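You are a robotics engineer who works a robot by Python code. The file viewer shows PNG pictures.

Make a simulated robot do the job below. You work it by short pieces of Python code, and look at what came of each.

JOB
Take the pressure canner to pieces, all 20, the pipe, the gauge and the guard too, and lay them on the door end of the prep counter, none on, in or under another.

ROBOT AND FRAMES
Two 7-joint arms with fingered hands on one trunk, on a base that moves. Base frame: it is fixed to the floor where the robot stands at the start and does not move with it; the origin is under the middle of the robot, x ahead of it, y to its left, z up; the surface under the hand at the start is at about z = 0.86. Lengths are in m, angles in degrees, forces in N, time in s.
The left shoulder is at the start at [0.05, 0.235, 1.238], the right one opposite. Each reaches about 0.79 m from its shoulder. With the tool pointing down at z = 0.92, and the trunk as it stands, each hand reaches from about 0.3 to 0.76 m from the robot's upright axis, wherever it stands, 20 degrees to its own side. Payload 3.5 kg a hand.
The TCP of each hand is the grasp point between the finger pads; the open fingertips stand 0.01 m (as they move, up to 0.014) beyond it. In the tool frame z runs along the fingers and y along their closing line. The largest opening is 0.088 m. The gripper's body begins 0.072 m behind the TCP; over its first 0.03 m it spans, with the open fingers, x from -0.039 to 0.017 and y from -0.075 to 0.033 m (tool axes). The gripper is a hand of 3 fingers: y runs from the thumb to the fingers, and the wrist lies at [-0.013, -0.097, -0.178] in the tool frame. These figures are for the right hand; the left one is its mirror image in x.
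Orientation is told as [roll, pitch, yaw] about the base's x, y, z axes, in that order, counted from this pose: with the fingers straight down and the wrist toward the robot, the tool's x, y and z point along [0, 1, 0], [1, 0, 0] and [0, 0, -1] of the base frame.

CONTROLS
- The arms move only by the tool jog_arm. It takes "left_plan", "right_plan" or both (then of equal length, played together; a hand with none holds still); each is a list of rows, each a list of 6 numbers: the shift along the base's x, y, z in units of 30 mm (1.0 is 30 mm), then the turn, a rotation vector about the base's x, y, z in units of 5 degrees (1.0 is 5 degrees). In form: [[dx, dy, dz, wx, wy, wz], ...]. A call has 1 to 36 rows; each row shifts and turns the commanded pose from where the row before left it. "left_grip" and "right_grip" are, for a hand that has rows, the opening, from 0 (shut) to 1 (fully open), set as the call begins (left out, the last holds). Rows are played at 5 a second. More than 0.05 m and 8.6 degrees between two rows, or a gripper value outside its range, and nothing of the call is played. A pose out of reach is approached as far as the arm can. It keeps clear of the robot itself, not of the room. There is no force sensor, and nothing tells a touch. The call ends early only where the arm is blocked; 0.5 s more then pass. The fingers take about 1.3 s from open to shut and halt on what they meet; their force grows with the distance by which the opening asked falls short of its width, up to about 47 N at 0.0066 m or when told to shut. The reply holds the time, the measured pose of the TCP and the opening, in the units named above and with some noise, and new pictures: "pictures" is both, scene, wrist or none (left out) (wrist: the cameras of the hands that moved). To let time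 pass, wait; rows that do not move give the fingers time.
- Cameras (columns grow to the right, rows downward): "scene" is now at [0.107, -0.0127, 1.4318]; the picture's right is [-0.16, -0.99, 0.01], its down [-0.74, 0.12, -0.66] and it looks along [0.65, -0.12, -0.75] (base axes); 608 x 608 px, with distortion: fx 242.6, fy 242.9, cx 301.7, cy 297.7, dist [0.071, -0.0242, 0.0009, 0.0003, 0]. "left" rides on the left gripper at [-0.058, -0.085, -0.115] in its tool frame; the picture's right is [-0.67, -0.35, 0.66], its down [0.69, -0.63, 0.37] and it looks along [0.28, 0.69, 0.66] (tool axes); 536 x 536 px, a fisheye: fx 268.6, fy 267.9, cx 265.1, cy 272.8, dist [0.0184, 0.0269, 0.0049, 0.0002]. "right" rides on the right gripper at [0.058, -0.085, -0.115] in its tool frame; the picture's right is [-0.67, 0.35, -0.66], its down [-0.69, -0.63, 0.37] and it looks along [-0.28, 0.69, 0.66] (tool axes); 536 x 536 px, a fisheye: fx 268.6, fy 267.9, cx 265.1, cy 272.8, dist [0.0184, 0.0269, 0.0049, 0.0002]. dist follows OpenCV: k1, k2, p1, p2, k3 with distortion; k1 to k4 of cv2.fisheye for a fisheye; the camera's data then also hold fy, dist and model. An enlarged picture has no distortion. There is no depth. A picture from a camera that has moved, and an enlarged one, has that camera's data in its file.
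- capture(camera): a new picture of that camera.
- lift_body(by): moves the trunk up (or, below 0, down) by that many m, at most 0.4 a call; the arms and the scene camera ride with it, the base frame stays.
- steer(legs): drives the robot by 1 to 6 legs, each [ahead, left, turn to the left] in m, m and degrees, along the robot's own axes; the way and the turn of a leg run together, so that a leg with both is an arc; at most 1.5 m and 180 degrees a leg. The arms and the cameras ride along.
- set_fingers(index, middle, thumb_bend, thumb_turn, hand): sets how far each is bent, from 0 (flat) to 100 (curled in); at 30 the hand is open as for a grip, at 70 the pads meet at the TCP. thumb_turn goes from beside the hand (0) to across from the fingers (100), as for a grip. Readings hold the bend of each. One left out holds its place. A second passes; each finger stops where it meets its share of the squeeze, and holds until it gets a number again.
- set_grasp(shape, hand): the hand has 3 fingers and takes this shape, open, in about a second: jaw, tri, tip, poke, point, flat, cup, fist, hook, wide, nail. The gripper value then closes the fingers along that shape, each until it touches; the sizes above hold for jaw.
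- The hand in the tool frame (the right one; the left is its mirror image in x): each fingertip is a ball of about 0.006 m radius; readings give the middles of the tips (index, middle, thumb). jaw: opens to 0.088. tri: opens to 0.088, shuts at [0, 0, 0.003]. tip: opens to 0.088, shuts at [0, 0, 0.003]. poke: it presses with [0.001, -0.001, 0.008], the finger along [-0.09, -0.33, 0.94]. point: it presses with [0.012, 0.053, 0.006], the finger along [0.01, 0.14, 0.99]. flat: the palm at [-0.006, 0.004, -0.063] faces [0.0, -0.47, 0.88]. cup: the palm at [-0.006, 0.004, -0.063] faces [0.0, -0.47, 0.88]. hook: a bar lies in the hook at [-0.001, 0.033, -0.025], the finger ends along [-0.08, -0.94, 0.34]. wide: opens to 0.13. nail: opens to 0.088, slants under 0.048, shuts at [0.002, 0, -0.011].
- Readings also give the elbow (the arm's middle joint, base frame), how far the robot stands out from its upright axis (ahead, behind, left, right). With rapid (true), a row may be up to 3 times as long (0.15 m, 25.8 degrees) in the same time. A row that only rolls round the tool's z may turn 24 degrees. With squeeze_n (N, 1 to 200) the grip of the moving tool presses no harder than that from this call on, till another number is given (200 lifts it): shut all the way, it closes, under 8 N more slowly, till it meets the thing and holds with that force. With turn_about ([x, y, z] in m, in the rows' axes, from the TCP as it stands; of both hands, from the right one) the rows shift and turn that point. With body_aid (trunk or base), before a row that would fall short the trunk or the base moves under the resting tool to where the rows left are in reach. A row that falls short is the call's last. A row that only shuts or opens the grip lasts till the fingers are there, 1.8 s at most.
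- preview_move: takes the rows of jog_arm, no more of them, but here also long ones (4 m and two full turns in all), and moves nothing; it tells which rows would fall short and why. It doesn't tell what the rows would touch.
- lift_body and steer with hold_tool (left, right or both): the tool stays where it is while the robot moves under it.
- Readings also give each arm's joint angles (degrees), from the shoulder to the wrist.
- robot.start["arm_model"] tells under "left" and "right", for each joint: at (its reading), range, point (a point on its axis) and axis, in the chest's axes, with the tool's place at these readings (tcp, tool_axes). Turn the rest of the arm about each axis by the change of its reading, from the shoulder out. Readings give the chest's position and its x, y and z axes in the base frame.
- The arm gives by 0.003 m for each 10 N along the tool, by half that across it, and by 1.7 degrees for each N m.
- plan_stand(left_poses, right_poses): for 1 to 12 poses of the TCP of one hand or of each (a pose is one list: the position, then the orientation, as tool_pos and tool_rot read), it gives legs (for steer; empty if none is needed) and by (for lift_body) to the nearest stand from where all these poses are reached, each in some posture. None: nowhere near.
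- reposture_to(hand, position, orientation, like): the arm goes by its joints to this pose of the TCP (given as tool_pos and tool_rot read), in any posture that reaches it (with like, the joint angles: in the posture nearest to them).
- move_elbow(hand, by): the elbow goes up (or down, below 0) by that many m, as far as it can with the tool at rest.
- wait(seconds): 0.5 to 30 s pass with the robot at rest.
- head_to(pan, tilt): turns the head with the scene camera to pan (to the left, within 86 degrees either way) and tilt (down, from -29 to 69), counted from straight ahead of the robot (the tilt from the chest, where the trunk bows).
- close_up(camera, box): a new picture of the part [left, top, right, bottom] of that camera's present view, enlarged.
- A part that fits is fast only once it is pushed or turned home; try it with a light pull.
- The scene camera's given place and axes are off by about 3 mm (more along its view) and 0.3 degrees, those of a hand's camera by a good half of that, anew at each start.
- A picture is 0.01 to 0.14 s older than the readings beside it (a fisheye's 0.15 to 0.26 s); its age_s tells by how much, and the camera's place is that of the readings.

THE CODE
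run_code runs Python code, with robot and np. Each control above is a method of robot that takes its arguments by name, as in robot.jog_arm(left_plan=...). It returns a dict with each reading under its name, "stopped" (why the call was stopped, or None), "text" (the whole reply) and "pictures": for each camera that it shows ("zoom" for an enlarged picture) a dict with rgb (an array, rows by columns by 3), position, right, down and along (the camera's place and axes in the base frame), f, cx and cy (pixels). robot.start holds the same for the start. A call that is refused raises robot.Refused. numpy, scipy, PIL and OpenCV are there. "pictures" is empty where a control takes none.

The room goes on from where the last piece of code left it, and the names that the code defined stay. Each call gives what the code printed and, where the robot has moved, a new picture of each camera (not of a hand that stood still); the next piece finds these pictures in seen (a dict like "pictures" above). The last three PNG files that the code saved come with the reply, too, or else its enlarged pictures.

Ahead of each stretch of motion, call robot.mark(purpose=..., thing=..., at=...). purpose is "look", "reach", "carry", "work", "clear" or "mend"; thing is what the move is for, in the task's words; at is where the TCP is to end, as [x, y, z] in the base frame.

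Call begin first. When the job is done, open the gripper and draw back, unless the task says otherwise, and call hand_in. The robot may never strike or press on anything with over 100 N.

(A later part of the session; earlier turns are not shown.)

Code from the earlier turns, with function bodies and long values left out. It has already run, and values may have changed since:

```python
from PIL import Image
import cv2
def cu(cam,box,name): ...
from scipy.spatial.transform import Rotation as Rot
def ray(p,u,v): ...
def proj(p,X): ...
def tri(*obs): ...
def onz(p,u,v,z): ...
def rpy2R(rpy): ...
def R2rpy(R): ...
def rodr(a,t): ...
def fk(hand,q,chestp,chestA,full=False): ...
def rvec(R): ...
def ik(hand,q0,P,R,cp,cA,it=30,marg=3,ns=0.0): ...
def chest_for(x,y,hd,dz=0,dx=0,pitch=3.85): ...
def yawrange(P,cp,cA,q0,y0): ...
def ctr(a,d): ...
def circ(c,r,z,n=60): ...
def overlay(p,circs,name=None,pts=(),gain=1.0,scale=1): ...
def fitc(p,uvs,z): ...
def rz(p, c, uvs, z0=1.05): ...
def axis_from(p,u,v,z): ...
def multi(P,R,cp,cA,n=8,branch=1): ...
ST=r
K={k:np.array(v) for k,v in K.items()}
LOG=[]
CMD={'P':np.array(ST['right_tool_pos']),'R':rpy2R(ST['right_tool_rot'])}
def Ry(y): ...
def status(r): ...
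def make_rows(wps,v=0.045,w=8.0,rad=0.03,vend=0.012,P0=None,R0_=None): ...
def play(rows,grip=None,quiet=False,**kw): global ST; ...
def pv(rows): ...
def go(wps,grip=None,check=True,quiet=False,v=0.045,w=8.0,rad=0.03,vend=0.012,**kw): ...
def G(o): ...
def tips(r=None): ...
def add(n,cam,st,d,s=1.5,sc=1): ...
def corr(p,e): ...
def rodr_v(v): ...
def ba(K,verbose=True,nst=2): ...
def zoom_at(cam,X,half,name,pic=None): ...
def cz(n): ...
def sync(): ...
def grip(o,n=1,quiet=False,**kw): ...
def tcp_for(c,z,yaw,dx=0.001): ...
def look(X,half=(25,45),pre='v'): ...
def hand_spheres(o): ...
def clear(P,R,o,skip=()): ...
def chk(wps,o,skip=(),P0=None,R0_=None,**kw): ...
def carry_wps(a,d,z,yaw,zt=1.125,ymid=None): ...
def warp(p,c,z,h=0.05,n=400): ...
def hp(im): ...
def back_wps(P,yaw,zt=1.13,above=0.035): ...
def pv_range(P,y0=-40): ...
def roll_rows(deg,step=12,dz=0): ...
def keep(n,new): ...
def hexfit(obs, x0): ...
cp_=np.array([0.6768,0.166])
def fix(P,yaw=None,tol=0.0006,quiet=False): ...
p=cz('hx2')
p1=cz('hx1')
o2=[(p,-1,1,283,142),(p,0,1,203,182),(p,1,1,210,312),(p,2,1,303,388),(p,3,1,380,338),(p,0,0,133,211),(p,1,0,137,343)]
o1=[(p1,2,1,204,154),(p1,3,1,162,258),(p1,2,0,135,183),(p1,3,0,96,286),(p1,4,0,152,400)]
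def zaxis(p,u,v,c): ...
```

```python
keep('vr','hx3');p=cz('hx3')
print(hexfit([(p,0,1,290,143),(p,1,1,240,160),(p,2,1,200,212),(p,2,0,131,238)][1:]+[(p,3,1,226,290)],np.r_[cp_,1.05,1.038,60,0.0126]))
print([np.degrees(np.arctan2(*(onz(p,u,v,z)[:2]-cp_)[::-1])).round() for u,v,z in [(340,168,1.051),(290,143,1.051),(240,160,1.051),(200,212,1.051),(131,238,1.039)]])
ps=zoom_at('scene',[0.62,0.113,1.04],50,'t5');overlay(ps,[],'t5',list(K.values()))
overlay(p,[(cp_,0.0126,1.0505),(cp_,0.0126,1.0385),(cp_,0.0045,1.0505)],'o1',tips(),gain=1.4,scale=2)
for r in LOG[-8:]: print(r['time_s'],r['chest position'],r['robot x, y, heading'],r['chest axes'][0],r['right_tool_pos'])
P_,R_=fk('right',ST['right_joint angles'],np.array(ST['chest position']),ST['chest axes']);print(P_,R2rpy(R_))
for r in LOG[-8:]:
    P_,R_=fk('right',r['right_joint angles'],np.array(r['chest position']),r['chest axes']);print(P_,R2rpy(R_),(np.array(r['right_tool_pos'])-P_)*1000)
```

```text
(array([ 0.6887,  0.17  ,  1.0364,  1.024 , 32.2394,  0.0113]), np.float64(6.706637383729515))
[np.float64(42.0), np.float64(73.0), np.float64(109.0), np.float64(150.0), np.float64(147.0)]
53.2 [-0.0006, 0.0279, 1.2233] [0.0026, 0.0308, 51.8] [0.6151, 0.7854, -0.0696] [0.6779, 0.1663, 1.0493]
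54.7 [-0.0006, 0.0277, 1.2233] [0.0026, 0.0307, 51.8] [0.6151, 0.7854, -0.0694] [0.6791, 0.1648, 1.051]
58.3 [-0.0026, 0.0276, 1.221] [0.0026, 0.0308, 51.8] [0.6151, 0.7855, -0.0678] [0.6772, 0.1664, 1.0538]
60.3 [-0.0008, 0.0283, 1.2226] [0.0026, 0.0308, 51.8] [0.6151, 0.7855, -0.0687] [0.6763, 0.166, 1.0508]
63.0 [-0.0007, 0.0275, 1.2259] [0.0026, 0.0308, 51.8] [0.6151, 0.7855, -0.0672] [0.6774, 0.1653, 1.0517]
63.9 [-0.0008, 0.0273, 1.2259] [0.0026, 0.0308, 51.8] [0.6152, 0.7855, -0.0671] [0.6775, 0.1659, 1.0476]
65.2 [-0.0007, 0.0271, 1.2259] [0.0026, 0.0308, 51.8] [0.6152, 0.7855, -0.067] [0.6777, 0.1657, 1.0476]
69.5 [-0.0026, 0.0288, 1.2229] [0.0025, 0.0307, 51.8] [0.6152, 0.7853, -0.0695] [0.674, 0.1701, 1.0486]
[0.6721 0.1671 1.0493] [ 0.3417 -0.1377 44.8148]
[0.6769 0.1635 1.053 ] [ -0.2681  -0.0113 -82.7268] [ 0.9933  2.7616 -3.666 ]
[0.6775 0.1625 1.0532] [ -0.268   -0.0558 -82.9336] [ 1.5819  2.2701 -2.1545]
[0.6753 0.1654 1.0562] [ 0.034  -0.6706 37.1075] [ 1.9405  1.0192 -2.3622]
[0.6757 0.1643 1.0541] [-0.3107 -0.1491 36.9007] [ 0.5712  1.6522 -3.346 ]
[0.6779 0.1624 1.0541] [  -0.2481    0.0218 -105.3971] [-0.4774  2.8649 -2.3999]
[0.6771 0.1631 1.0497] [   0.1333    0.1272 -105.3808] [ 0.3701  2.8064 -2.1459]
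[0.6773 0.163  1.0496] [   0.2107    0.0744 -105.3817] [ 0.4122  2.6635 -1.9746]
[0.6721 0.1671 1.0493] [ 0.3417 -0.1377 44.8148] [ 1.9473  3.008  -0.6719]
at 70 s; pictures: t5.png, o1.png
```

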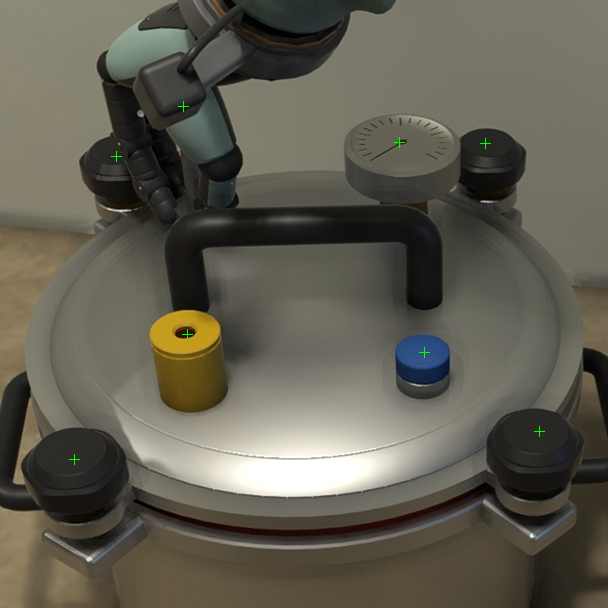

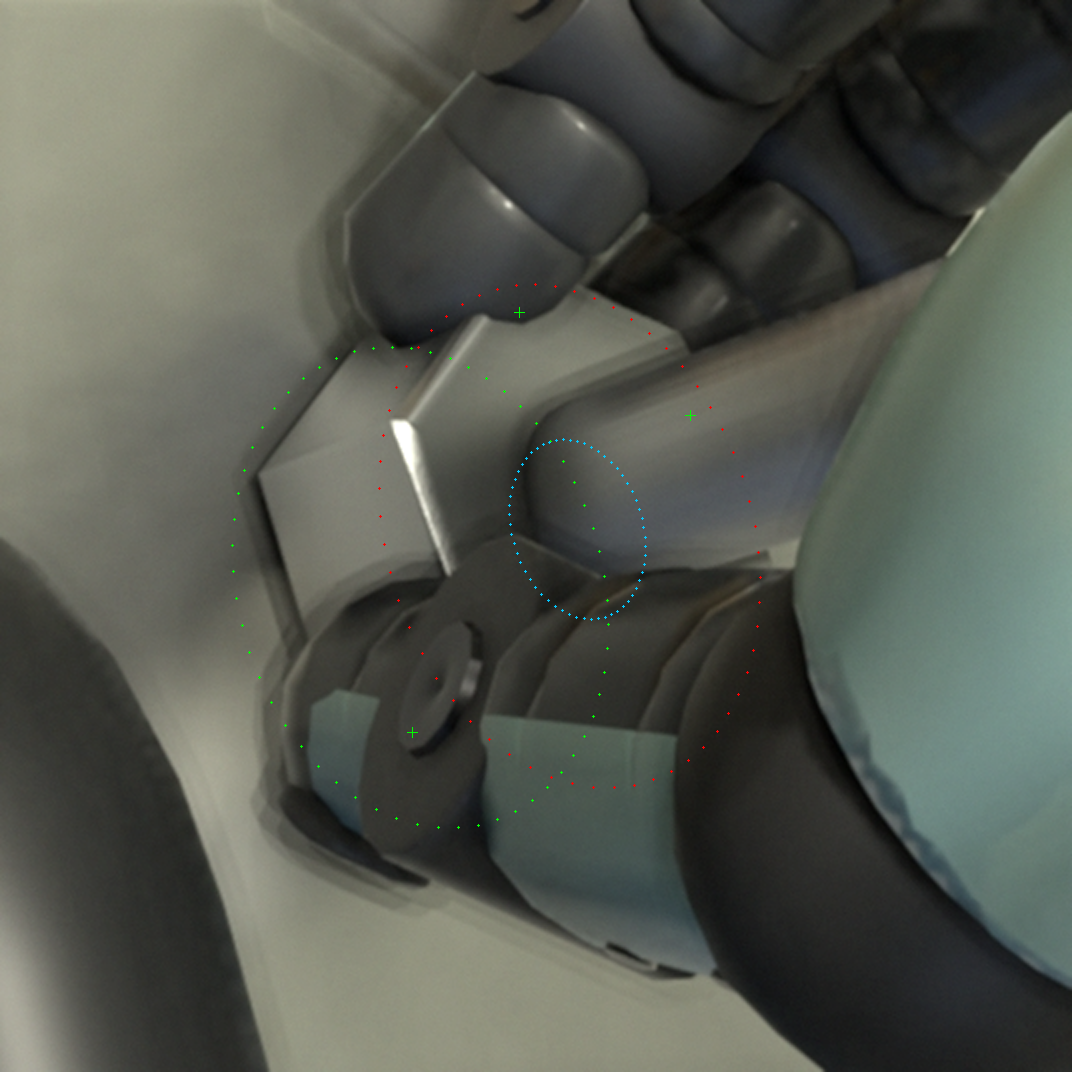

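```python
cp_=np.array([0.6778,0.1651])
def unwind(c,z,yaw,o,dx=0.0015,step=20):
    grip(o,quiet=True)
    y=R2rpy(CMD['R'])[2];y=y if y>yaw else y+360
    play(roll_rows(yaw-y,step),quiet=True)
    fix(tcp_for(c,z,yaw,dx),yaw,tol=0.0012,quiet=True);status(ST)
unwind(cp_,1.048,-108,0.038)
ps,pr=look(np.r_[cp_,1.05],(20,45))
```

```text
t 75.0 stop None P [0.681, 0.1666, 1.0471] [-0.1, 0.1, -108.0] open 0.0397 q [93.3, 48.9, -112.0, 31.9, -128.9, 147.7, -85.8] elb [0.4878, 0.0651, 1.2668]
   tips [[0.0047, 0.0257, 0.0026], [-0.0084, 0.0251, 0.0034], [0.0, -0.0265, 0.0023]] bend [52.0, 53.0, 51.0, 100.0]
at 75 s; pictures: scene, right, vs.png, vr.png
```

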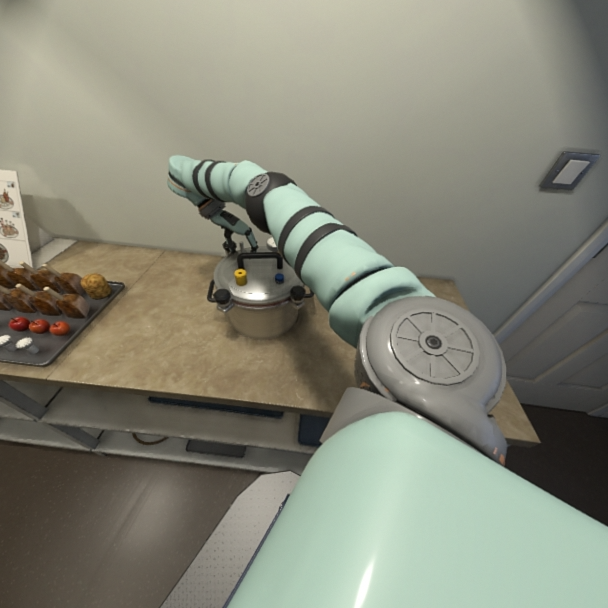

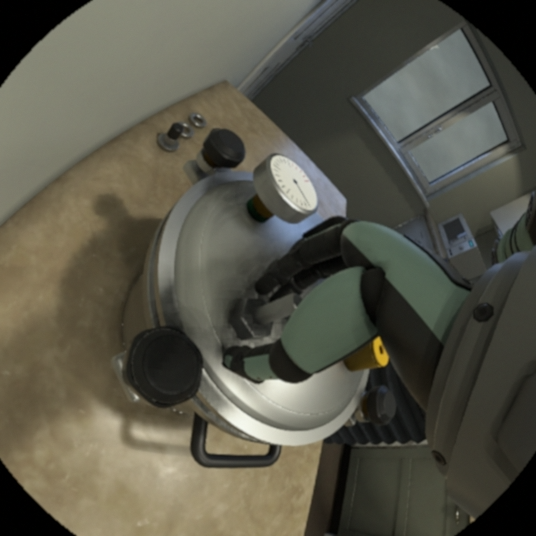

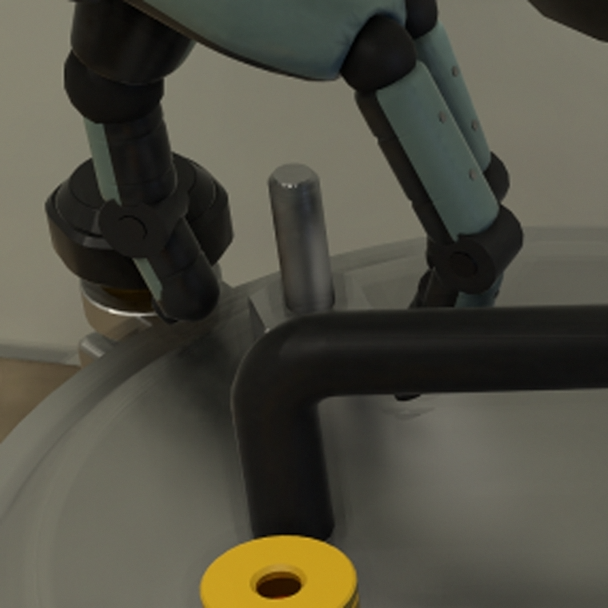

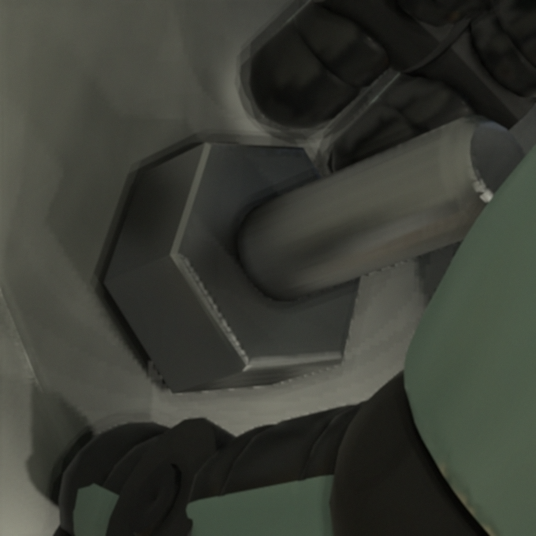

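```python
keep('vs','ps1');keep('vr','hx4');keep('b0','ps_init')
for r in LOG[-4:]: print(r['time_s'],r['chest position'],r['right_tool_pos'],r['right_tool_rot'])
def vwarp(p,c,h=0.008,n=161):
    # picture on the upright plane through c facing the camera
    d=np.r_[np.array(c[:2])-p['position'][:2],0];d/=np.linalg.norm(d);e=np.array([d[1],-d[0],0])
    g=np.linspace(-h,h,n);U,V=np.meshgrid(g,g)
    Pw=np.array(c)+U.ravel()[:,None]*e-V.ravel()[:,None]*np.array([0,0,1.])
    uv=proj(p,Pw).astype(np.float32).reshape(n,n,2)
    return cv2.remap(p['rgb'],uv[...,0],uv[...,1],cv2.INTER_CUBIC)
def shift(pa,pb,c,h=0.007,m=0.006):
    k=int(round(m*1e4));n=int(round(h*1e4))*2+1
    A=vwarp(pa,c,h,n);B=vwarp(pb,c,h+m,n+2*k)
    mm=cv2.matchTemplate(B,A,cv2.TM_CCOEFF_NORMED);_,mx,_,loc=cv2.minMaxLoc(mm)
    return np.array([(loc[0]-k)*0.1,-(loc[1]-k)*0.1,round(mx,2)])
for n in('ps0','ps1'):
    print(n,'stub',shift(cz('ps_init'),cz(n),np.r_[cp_,1.078]),'guard',shift(cz('ps_init'),cz(n),K['yellow']+[0,0,0.006],0.006),'handle',shift(cz('ps_init'),cz(n),[0.619,0.163,1.076],0.012))
p=cz('hx4')
print(hexfit([(p,-1,1,309,149),(p,0,1,208,143),(p,1,1,175,254),(p,2,1,247,366),(p,3,1,342,357),(p,0,0,135,175),(p,1,0,103,281),(p,2,0,175,392)],np.r_[cp_,1.05,1.038,-40,0.0126]))
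```

```text
69.5 [-0.0026, 0.0288, 1.2229] [0.674, 0.1701, 1.0486] [0.2, 0.0, 44.8]
71.5 [-0.0006, 0.0274, 1.2232] [0.678, 0.1668, 1.0463] [0.2, 0.0, 44.5]
74.5 [-0.0014, 0.0282, 1.2219] [0.6769, 0.1646, 1.0471] [0.0, 0.1, -108.0]
75.0 [-0.0014, 0.0283, 1.2219] [0.681, 0.1666, 1.0471] [-0.1, 0.1, -108.0]
ps0 stub [-0.2   0.2   0.84] guard [ 0.  -0.2  1. ] handle [ 0.2  -0.3   0.65]
ps1 stub [1.7 1.8 0.8] guard [0.1  1.2  0.99] handle [1.6  1.1  0.78]
(array([  0.6795,   0.1646,   1.0508,   1.0389, -36.3993,   0.0127]), np.float64(1.6604763272241598))
at 75 s; pictures: none, as the robot has not moved
```

```python
cp_=np.array([0.6792,0.1647])
def yaw_now(): return ST['right_tool_rot'][2]
def turn(c,deg,dz=0.0,step=8.4,quiet=False,tail=[]):
    off=np.r_[c[:2]-np.array(ST['right_tool_pos'])[:2],0]
    n=int(np.ceil(abs(deg)/step))+1
    w=np.ones(n);w[0]=w[-1]=0.5;w=w/w.sum()
    rows=[];o=-off
    for x in w:
        o2=rodr_v([0,0,np.radians(deg*x)])@o
        rows.append(list((o2-o+[0,0,dz*x])/0.03)+[0,0,deg*x/5]);o=o2
    return play(rows+tail,quiet=quiet)
grip(0,squeeze_n=15)
turn(cp_,152,0.0015)
ps,pr=look(np.r_[cp_,1.05],(20,45))
```

```text
t 76.9 stop None P [0.6809, 0.1666, 1.047] [0.0, 0.1, -108.0] open 0.0201 q [93.3, 48.9, -112.0, 31.9, -128.9, 147.6, -85.7] elb [0.4878, 0.0651, 1.2668]
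   tips [[0.0046, 0.0163, 0.0027], [-0.0086, 0.0163, 0.0023], [0.0009, -0.0141, 0.0014]] bend [61.0, 61.0, 62.0, 100.0]
t 81.7 stop None P [0.6762, 0.1627, 1.0488] [0.3, 0.2, 43.9] open 0.0174 q [85.7, 94.5, -94.4, 99.1, -114.0, 47.6, -151.0] elb [0.4974, -0.1658, 1.3123]
   tips [[0.0046, 0.0163, 0.0027], [-0.0086, 0.0153, 0.0027], [-0.0002, -0.0126, 0.0019]] bend [60.0, 62.0, 64.0, 100.0]
at 82 s; pictures: scene, right, vs.png, vr.png
```

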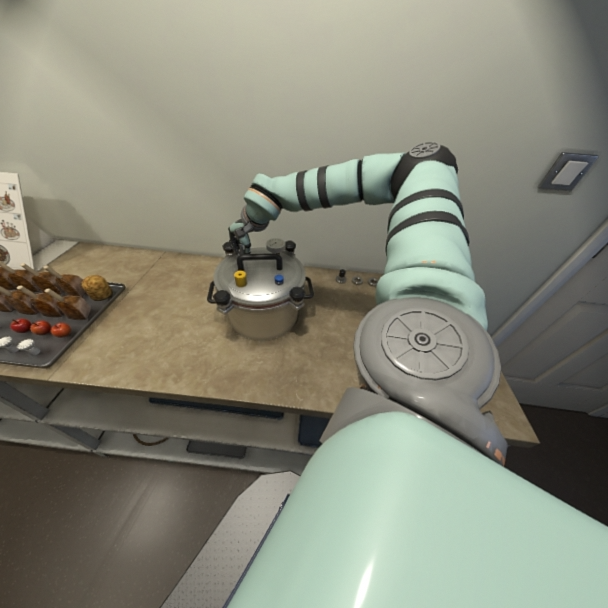

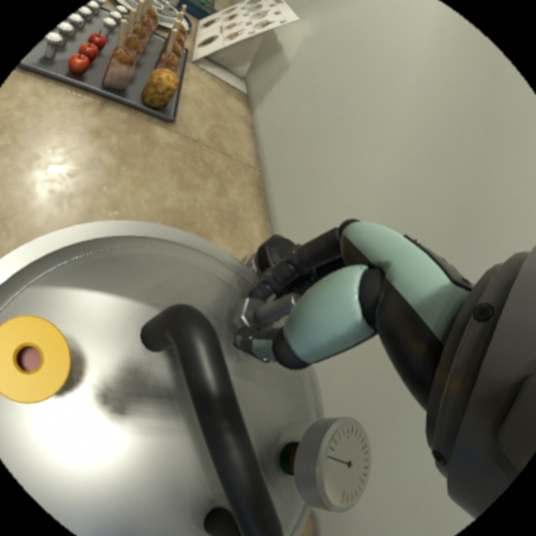

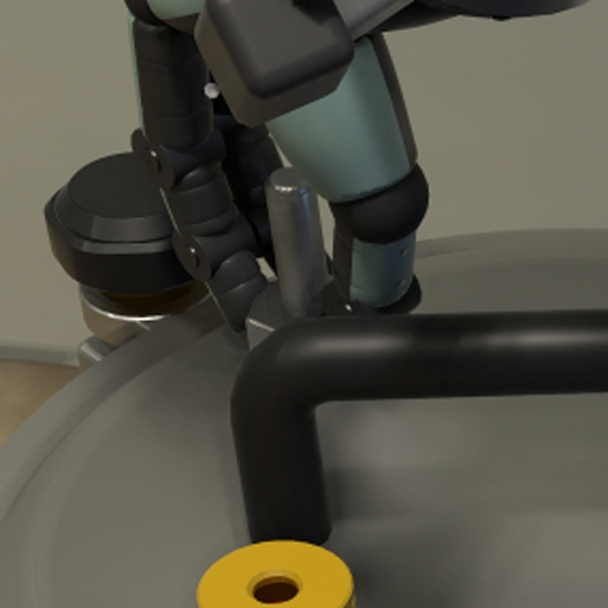

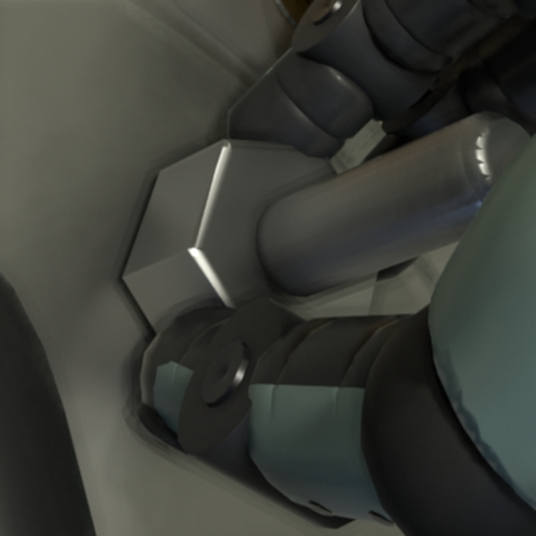

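```python
keep('vs','ps2')
def rise(n,ref='ps_init'):
    a=shift(cz(ref),cz(n),np.r_[cp_,1.078],0.005,0.009);g=shift(cz(ref),cz(n),K['yellow']+[0,0,0.006],0.006);print(n,'stub',a,'guard',g,'rise',round(a[1]-g[1],1))
rise('ps2')
play([[0,0,0.002/0.03,0,0,0]]*2)
ps,pr=look(np.r_[cp_,1.05],(20,45));rise('vs')
```

```text
ps2 stub [1.9  2.   0.45] guard [0.4  1.3  0.99] rise 0.7
t 82.4 stop None P [0.6768, 0.1618, 1.0498] [0.3, 0.3, 43.9] open 0.0173 q [85.9, 94.6, -94.3, 99.3, -114.0, 48.1, -151.2] elb [0.4974, -0.1658, 1.3123]
   tips [[0.0046, 0.0163, 0.0027], [-0.0086, 0.0153, 0.0027], [-0.0002, -0.0126, 0.0019]] bend [61.0, 62.0, 64.0, 100.0]
vs stub [1.8  2.1  0.44] guard [0.4  1.4  0.99] rise 0.7
at 82 s; pictures: scene, vs.png, vr.png
```

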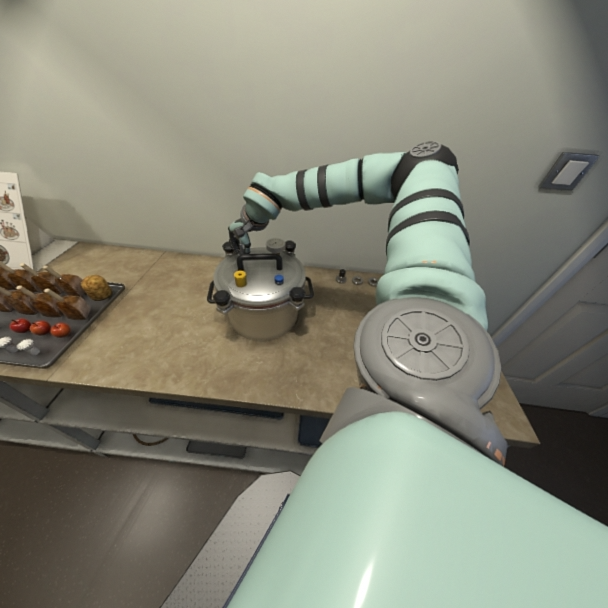

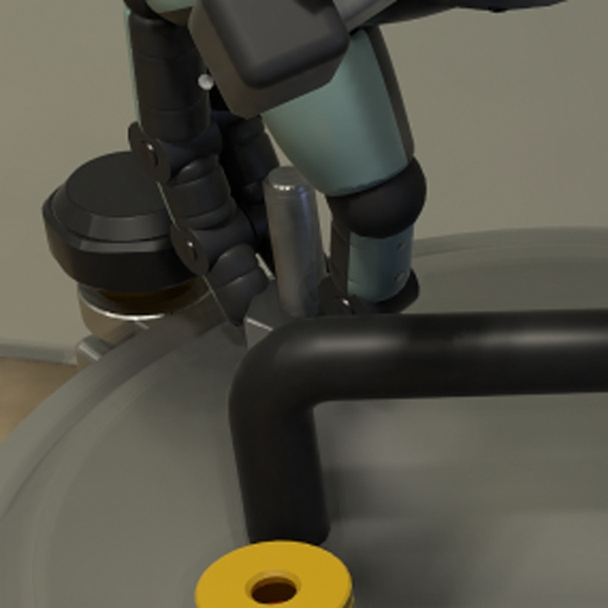

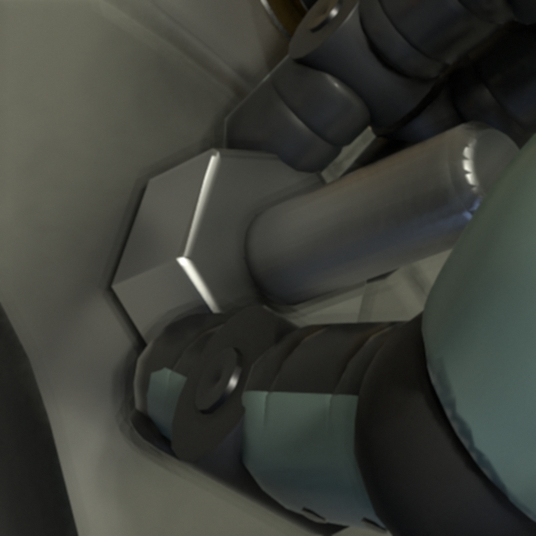

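```python
keep('vs','ps3')
ims=[]
for n in('ps_init','ps0','ps1','ps3'):
    p=cz(n)
    g=shift(cz('ps_init'),p,K['yellow']+[0,0,0.004],0.007);kk=shift(cz('ps_init'),p,K['kFL']+[0,0.012,-0.004],0.009);hh=shift(cz('ps_init'),p,[0.619,0.166,1.062],0.011)
    im=vwarp(p,np.r_[0.6773,0.1656,1.076],0.008,321)
    gr=cv2.GaussianBlur(cv2.cvtColor(im,cv2.COLOR_RGB2GRAY).astype(np.float32),(0,0),2)
    print(n,'guard',g,'knob',kk,'handle',hh)
    im=np.clip(im*1.6,0,255).astype(np.uint8).copy()
    for y in range(0,321,20): cv2.line(im,(0,y),(12,y),(255,0,0),1)
    ims.append(im)
Image.fromarray(np.hstack(ims)).save('cmp.png')
```

```text
ps_init guard [0. 0. 1.] knob [0. 0. 1.] handle [0. 0. 1.]
ps0 guard [ 0.   -0.1   0.99] knob [ 0.   -0.2   0.98] handle [ 0.1  -1.2   0.98]
ps1 guard [0.1  1.2  0.99] knob [2.7  1.2  0.86] handle [ 0.9  -6.    0.94]
ps3 guard [0.4 1.4 1. ] knob [2.9 1.2 1. ] handle [1.3 1.2 1. ]
at 82 s; pictures: cmp.png
```

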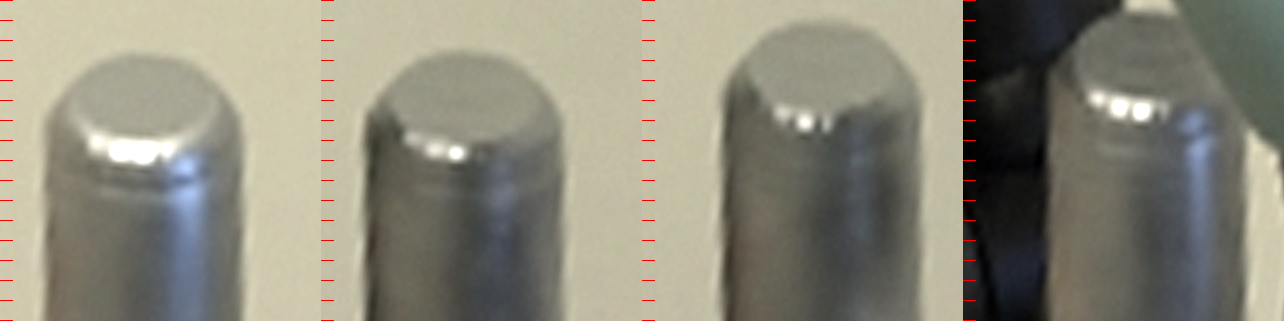

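```python
def rewind(target,yaw0,o,step=22):
    # open, and roll back to the start pose (commanded), in one call
    y=R2rpy(CMD['R'])[2]
    while y<yaw0: y+=360
    d=target-CMD['P']
    if np.linalg.norm(d)<0.0006: d=d+[0,0,0.0006]
    rows=[list(d/0.03*f)+[0,0,0] for f in(0.2,0.4,0.4)]+roll_rows(yaw0-y,step)
    return play(rows,grip=G(o),quiet=True)
class Screw:
    def __init__(s,c,z,y0,y1,o,sq,start,dx=0.0012): s.c=np.array(c[:2]);s.z=z;s.y0=y0;s.y1=y1;s.o=o;s.sq=sq;s.start=np.array(start);s.dx=dx;s.n=0
    def back(s):
        rewind(s.start,s.y0,s.o)
        e=tcp_for(s.c,s.z,s.y0,s.dx)-np.array(ST['right_tool_pos']);s.start=s.start+0.5*e;print('   start error mm',(e*1000).round(1))
    def stroke(s,dz=0.001,pull=0.003):
        grip(0,squeeze_n=s.sq,quiet=True);z0=ST['right_tool_pos'][2];o0=ST['right_opening']
        turn(s.c,s.y1-s.y0,dz,quiet=True,tail=[[0,0,pull/2/0.03,0,0,0]]*2 if pull else [])
        s.n+=1;print('stroke',s.n,'t',ST['time_s'],ST['stopped'],'P',ST['right_tool_pos'],ST['right_tool_rot'],'dz mm',round((ST['right_tool_pos'][2]-z0)*1000,1),'open',o0,ST['right_opening'],ST['right_fingertips'])
# commanded start of the last stroke
off=np.array([0.6809,0.1666])-cp_;o2=(rodr_v([0,0,np.radians(152)])@np.r_[off,0])[:2]
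start=CMD['P']-np.r_[o2-off,0.0055]+[-0.0005,-0.0015,0.001]
SP=Screw(cp_,1.0482,-108,44,0.038,15,start)
SP.back();SP.stroke()
ps,pr=look(np.r_[cp_,1.05],(20,45))
```

```text
start error mm [ 0.4 -2.   0.5]
stroke 1 t 92.7 None P [0.6778, 0.1654, 1.051] [0.3, 0.1, 44.3] dz mm 2.9 open 0.0196 0.016 [[0.0047, 0.0146, 0.003], [-0.0091, 0.0138, 0.0041], [0.0012, -0.0147, 0.0022]]
at 93 s; pictures: scene, vs.png, vr.png
```

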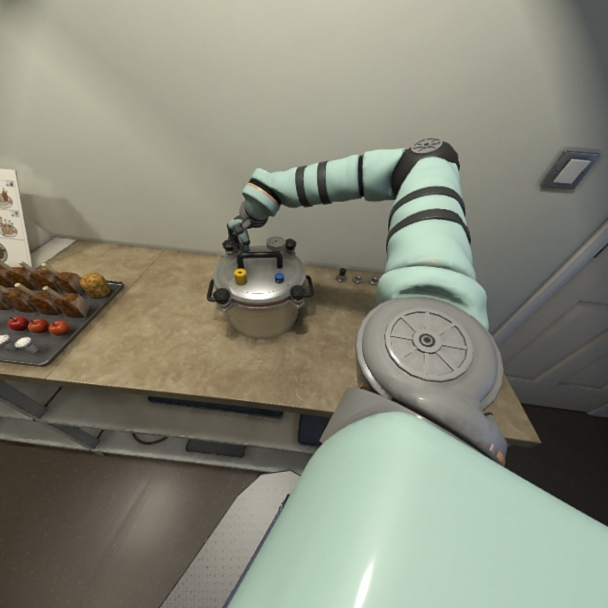

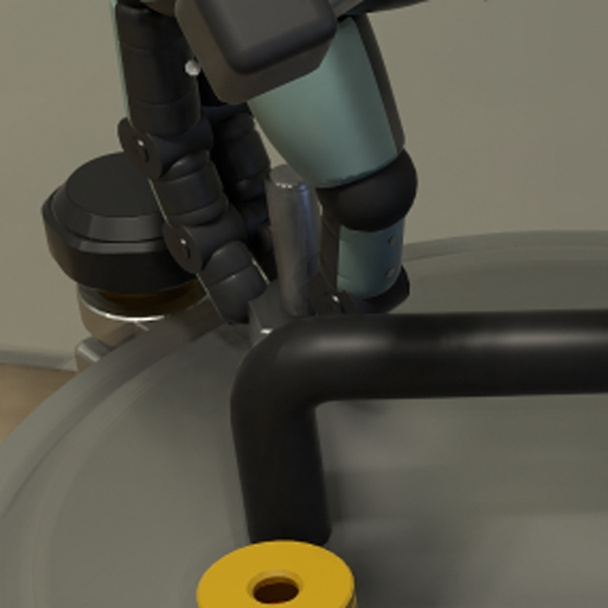

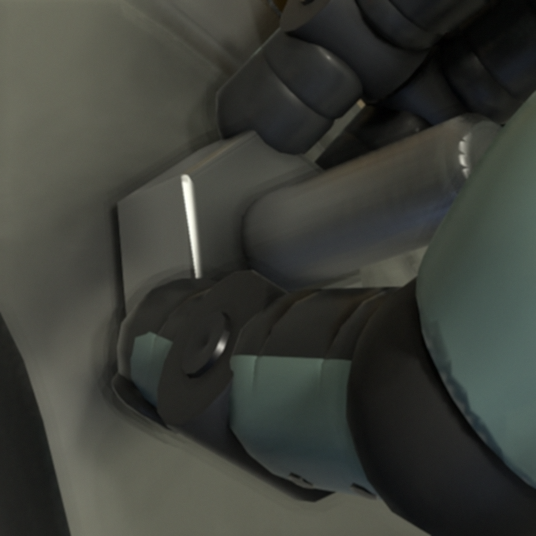

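```python
keep('vs','ps4')
def cmp_stub(names):
    ims=[]
    for n in names:
        p=cz(n)
        g=shift(cz('ps3'),p,K['yellow']+[0.002,0,0.004],0.007,0.004);kk=shift(cz('ps3'),p,K['kFL']+[0.002,0.01,-0.004],0.009,0.004)
        im=vwarp(p,np.r_[0.6792,0.1645,1.076],0.008,321)
        print(n,'guard',g,'knob',kk)
        im=np.clip(im*1.6,0,255).astype(np.uint8).copy()
        for y in range(0,321,20): cv2.line(im,(0,y),(12,y),(255,0,0),1)
        ims.append(im)
    Image.fromarray(np.hstack(ims)).save('cmp.png')
cmp_stub(['ps1','ps2','ps3','ps4'])
```

```text
ps1 guard [-0.3  -0.1   0.99] knob [-0.3  -0.1   0.88]
ps2 guard [ 0.  -0.1  1. ] knob [0. 0. 1.]
ps3 guard [0. 0. 1.] knob [0. 0. 1.]
ps4 guard [-0.3 -0.1  1. ] knob [-0.2  0.   1. ]
at 93 s; pictures: cmp.png
```

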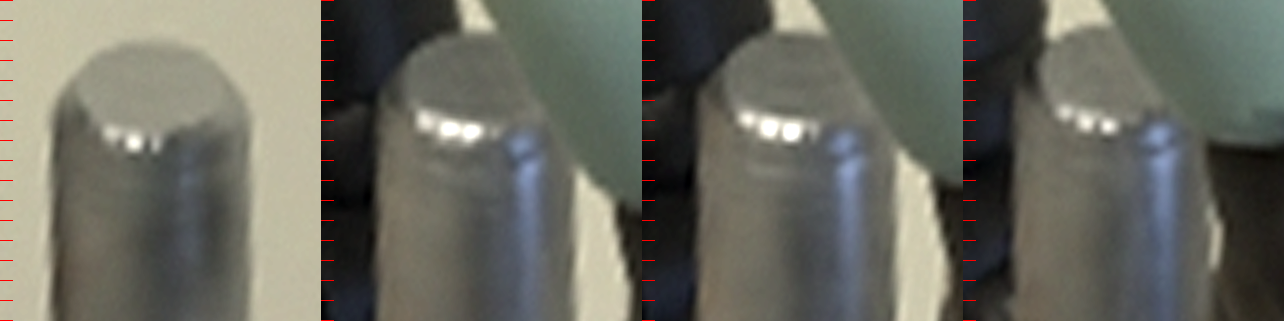

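```python
SP.z+=0.0003
SP.back();SP.stroke()
ps,pr=look(np.r_[cp_,1.05],(20,45));keep('vs','ps5');cmp_stub(['ps4','ps5'])
```

```text
start error mm [ 1.4 -1.6 -2.2]
stroke 2 t 103.0 None P [0.6804, 0.1631, 1.0564] [0.0, -0.4, 44.2] dz mm 5.3 open 0.0169 0.0143 [[0.0056, 0.0117, 0.002], [-0.0086, 0.0119, 0.0032], [-0.0009, -0.0085, 0.0007]]
ps4 guard [-0.3 -0.1  1. ] knob [-0.2  0.   1. ]
ps5 guard [ 0.4 -0.3  1. ] knob [0.4 0.  1. ]
at 103 s; pictures: scene, right, vs.png, vr.png, cmp.png
```

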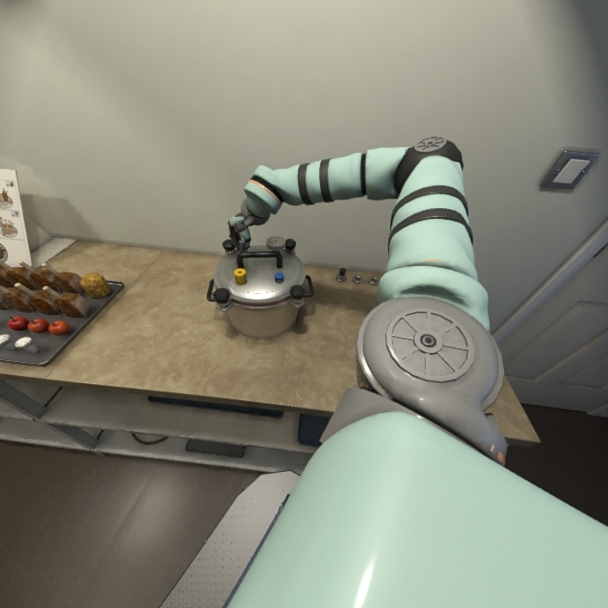

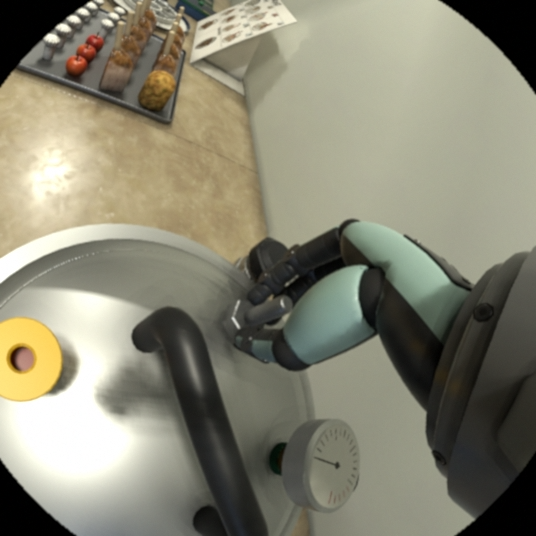

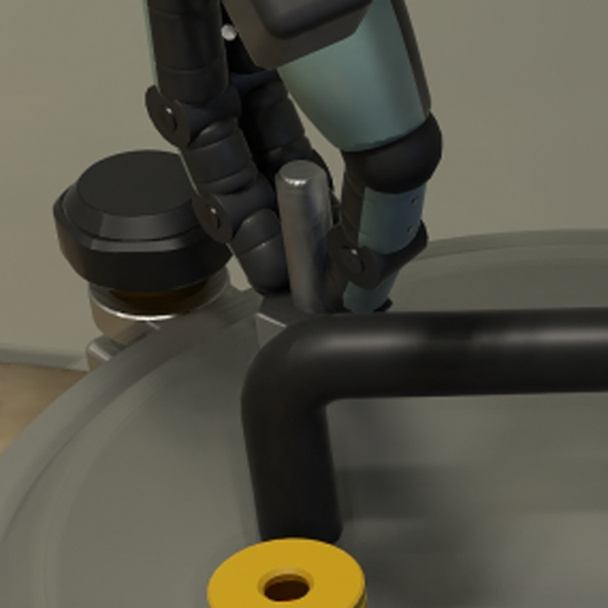

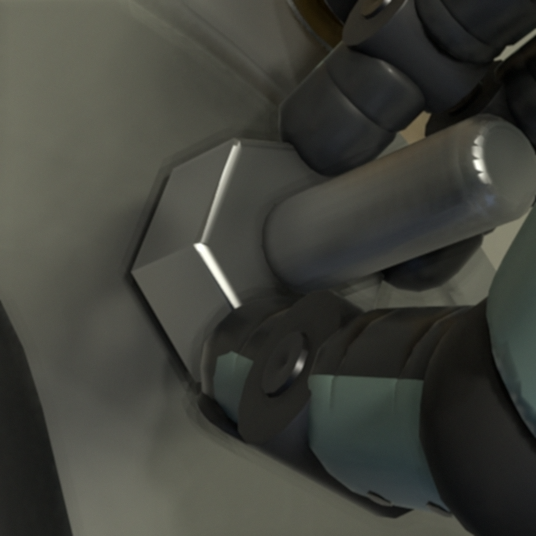

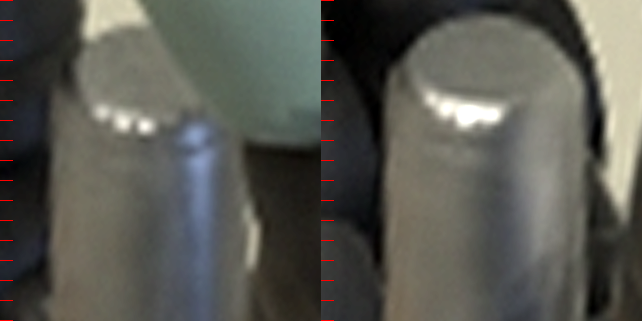

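```python
def back(s):
    rewind(s.start,s.y0,s.o)
    e=tcp_for(s.c,s.z,s.y0,s.dx)-np.array(ST['right_tool_pos']);s.start=s.start+0.6*e;print('   start error mm',(e*1000).round(1))
    if e[2]<-0.0016 or np.abs(e[:2]).max()>0.0035: play([list(0.7*e/0.03)+[0,0,0]],quiet=True)
Screw.back=back
SP.start[2]-=0.001
SP.back();SP.stroke(dz=0.0005)
ps,pr=look(np.r_[cp_,1.05],(20,45));keep('vs','ps6');cmp_stub(['ps5','ps6'])
```

```text
start error mm [-1.   0.9 -1. ]
stroke 3 t 112.3 None P [0.6771, 0.1678, 1.0505] [0.1, 0.1, 44.1] dz mm 1.6 open 0.0139 0.0122 [[0.0054, 0.0089, 0.0025], [-0.0091, 0.0136, 0.0047], [-0.0007, -0.0154, 0.003]]
ps5 guard [ 0.4 -0.3  1. ] knob [0.4 0.  1. ]
ps6 guard [-0.2 -0.2  1. ] knob [-0.1  0.   1. ]
at 112 s; pictures: scene, right, vs.png, vr.png, cmp.png
```

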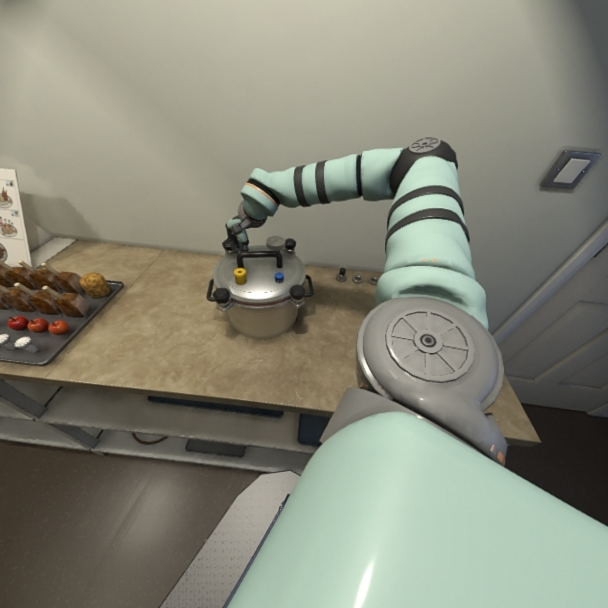

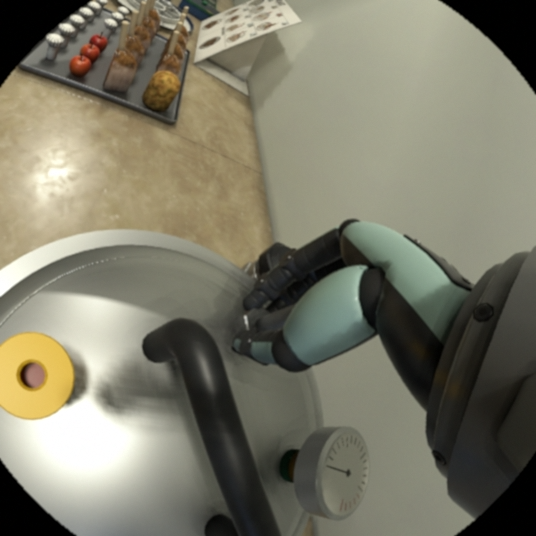

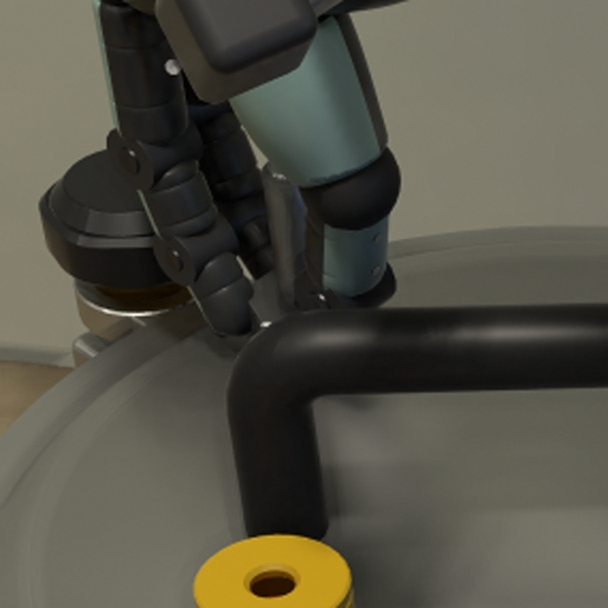

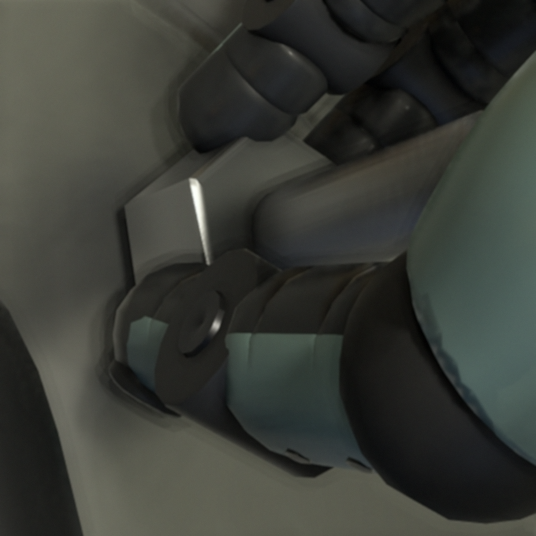

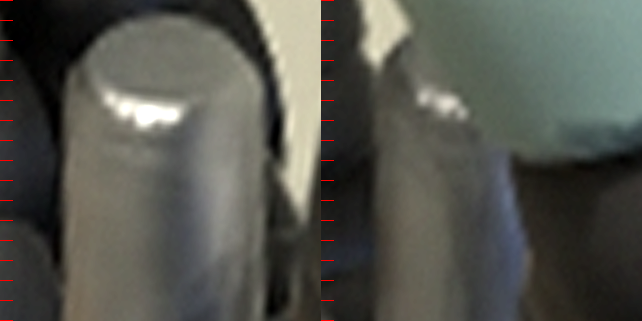

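```python
SP.z+=0.0003;SP.dx=0.0008
SP.back();zoom_at('scene',np.r_[cp_,1.05],20,'ps7a');SP.stroke(dz=0.0007)
ps,pr=look(np.r_[cp_,1.05],(20,45));keep('vs','ps7');cmp_stub(['ps5','ps7a','ps7'])
```

```text
start error mm [-1.  -0.   0.8]
stroke 4 t 122.1 None P [0.6784, 0.1632, 1.0497] [0.0, -0.1, 44.2] dz mm 0.7 open 0.0166 0.0171 [[0.0051, 0.0154, 0.0031], [-0.009, 0.0122, 0.0033], [-0.0008, -0.0152, 0.0021]]
ps5 guard [ 0.4 -0.3  1. ] knob [0.4 0.  1. ]
ps7a guard [ 0.  -0.1  1. ] knob [-0.1   0.    0.91]
ps7 guard [0.2  0.   0.99] knob [0.3 0.1 1. ]
at 122 s; pictures: scene, right, vs.png, vr.png, cmp.png
```

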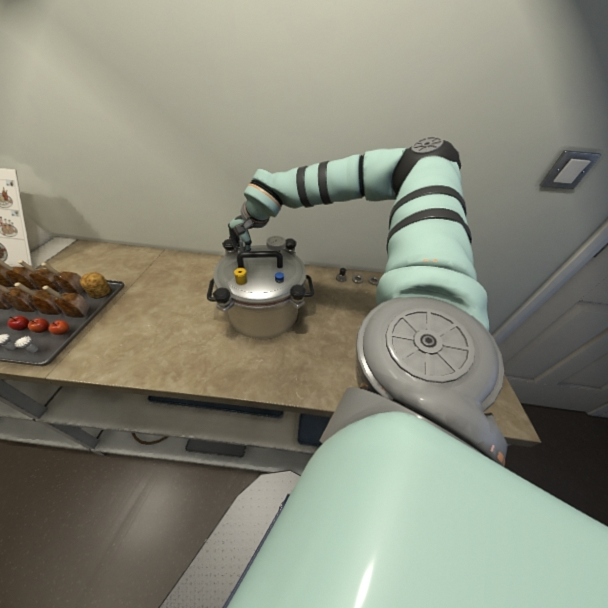

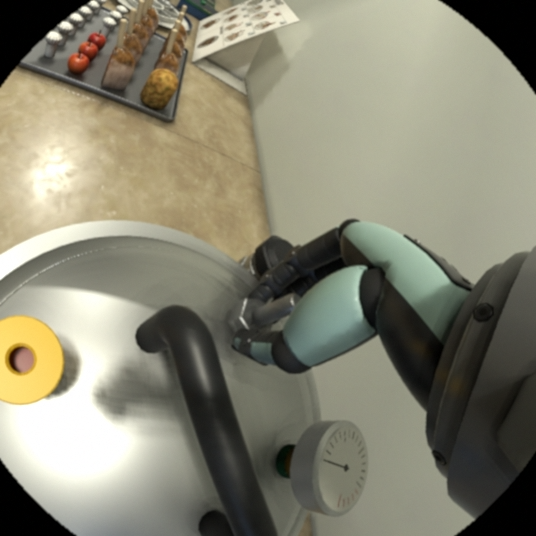

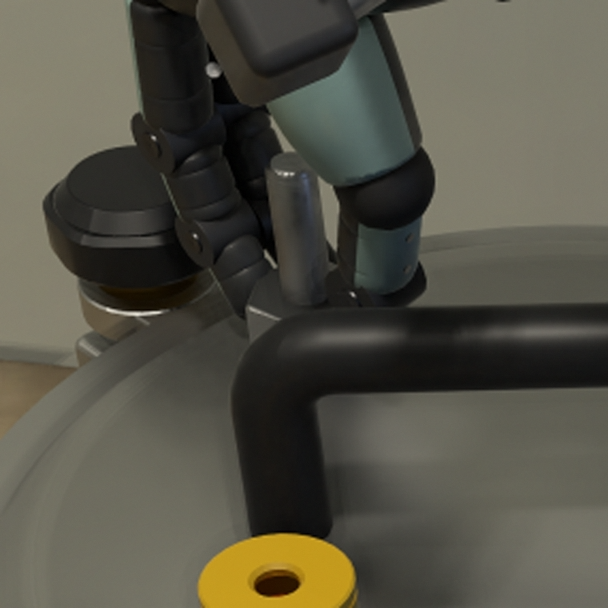

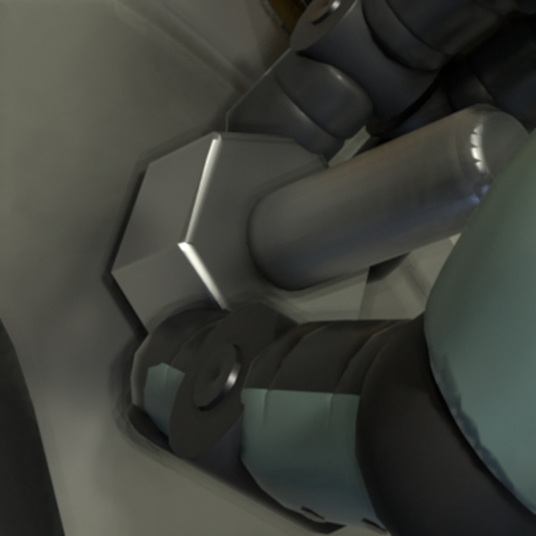

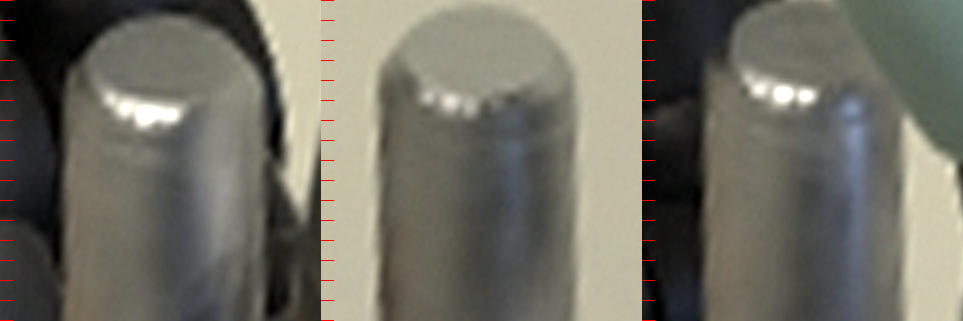

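```python
def cmp_stub(names,z=1.079):
    ims=[]
    for n in names:
        p=cz(n)
        g=shift(cz('ps3'),p,K['yellow']+[0.002,0,0.004],0.007,0.004)
        im=vwarp(p,np.r_[0.6792,0.1645,z],0.008,321)
        print(n,'guard',g)
        im=np.clip(im*1.6,0,255).astype(np.uint8).copy()
        for y in range(0,321,20): cv2.line(im,(0,y),(12,y),(255,0,0),1)
        ims.append(im)
    Image.fromarray(np.hstack(ims)).save('cmp.png')
SP.z+=0.0004
SP.back();SP.stroke(dz=0.0007)
ps,pr=look(np.r_[cp_,1.05],(20,45));keep('vs','ps8');cmp_stub(['ps7','ps8'])
```

```text
start error mm [-0.7  0.8  1.6]
stroke 5 t 132.9 None P [0.6766, 0.1666, 1.0509] [-0.1, -0.1, 44.2] dz mm 4.0 open 0.0185 0.0166 [[0.0052, 0.0122, 0.0025], [-0.0093, 0.0134, 0.003], [-0.0008, -0.0149, 0.0023]]
ps7 guard [0.2  0.   0.99]
ps8 guard [-0.2  -0.2   0.99]
at 133 s; pictures: scene, right, vs.png, vr.png, cmp.png
```

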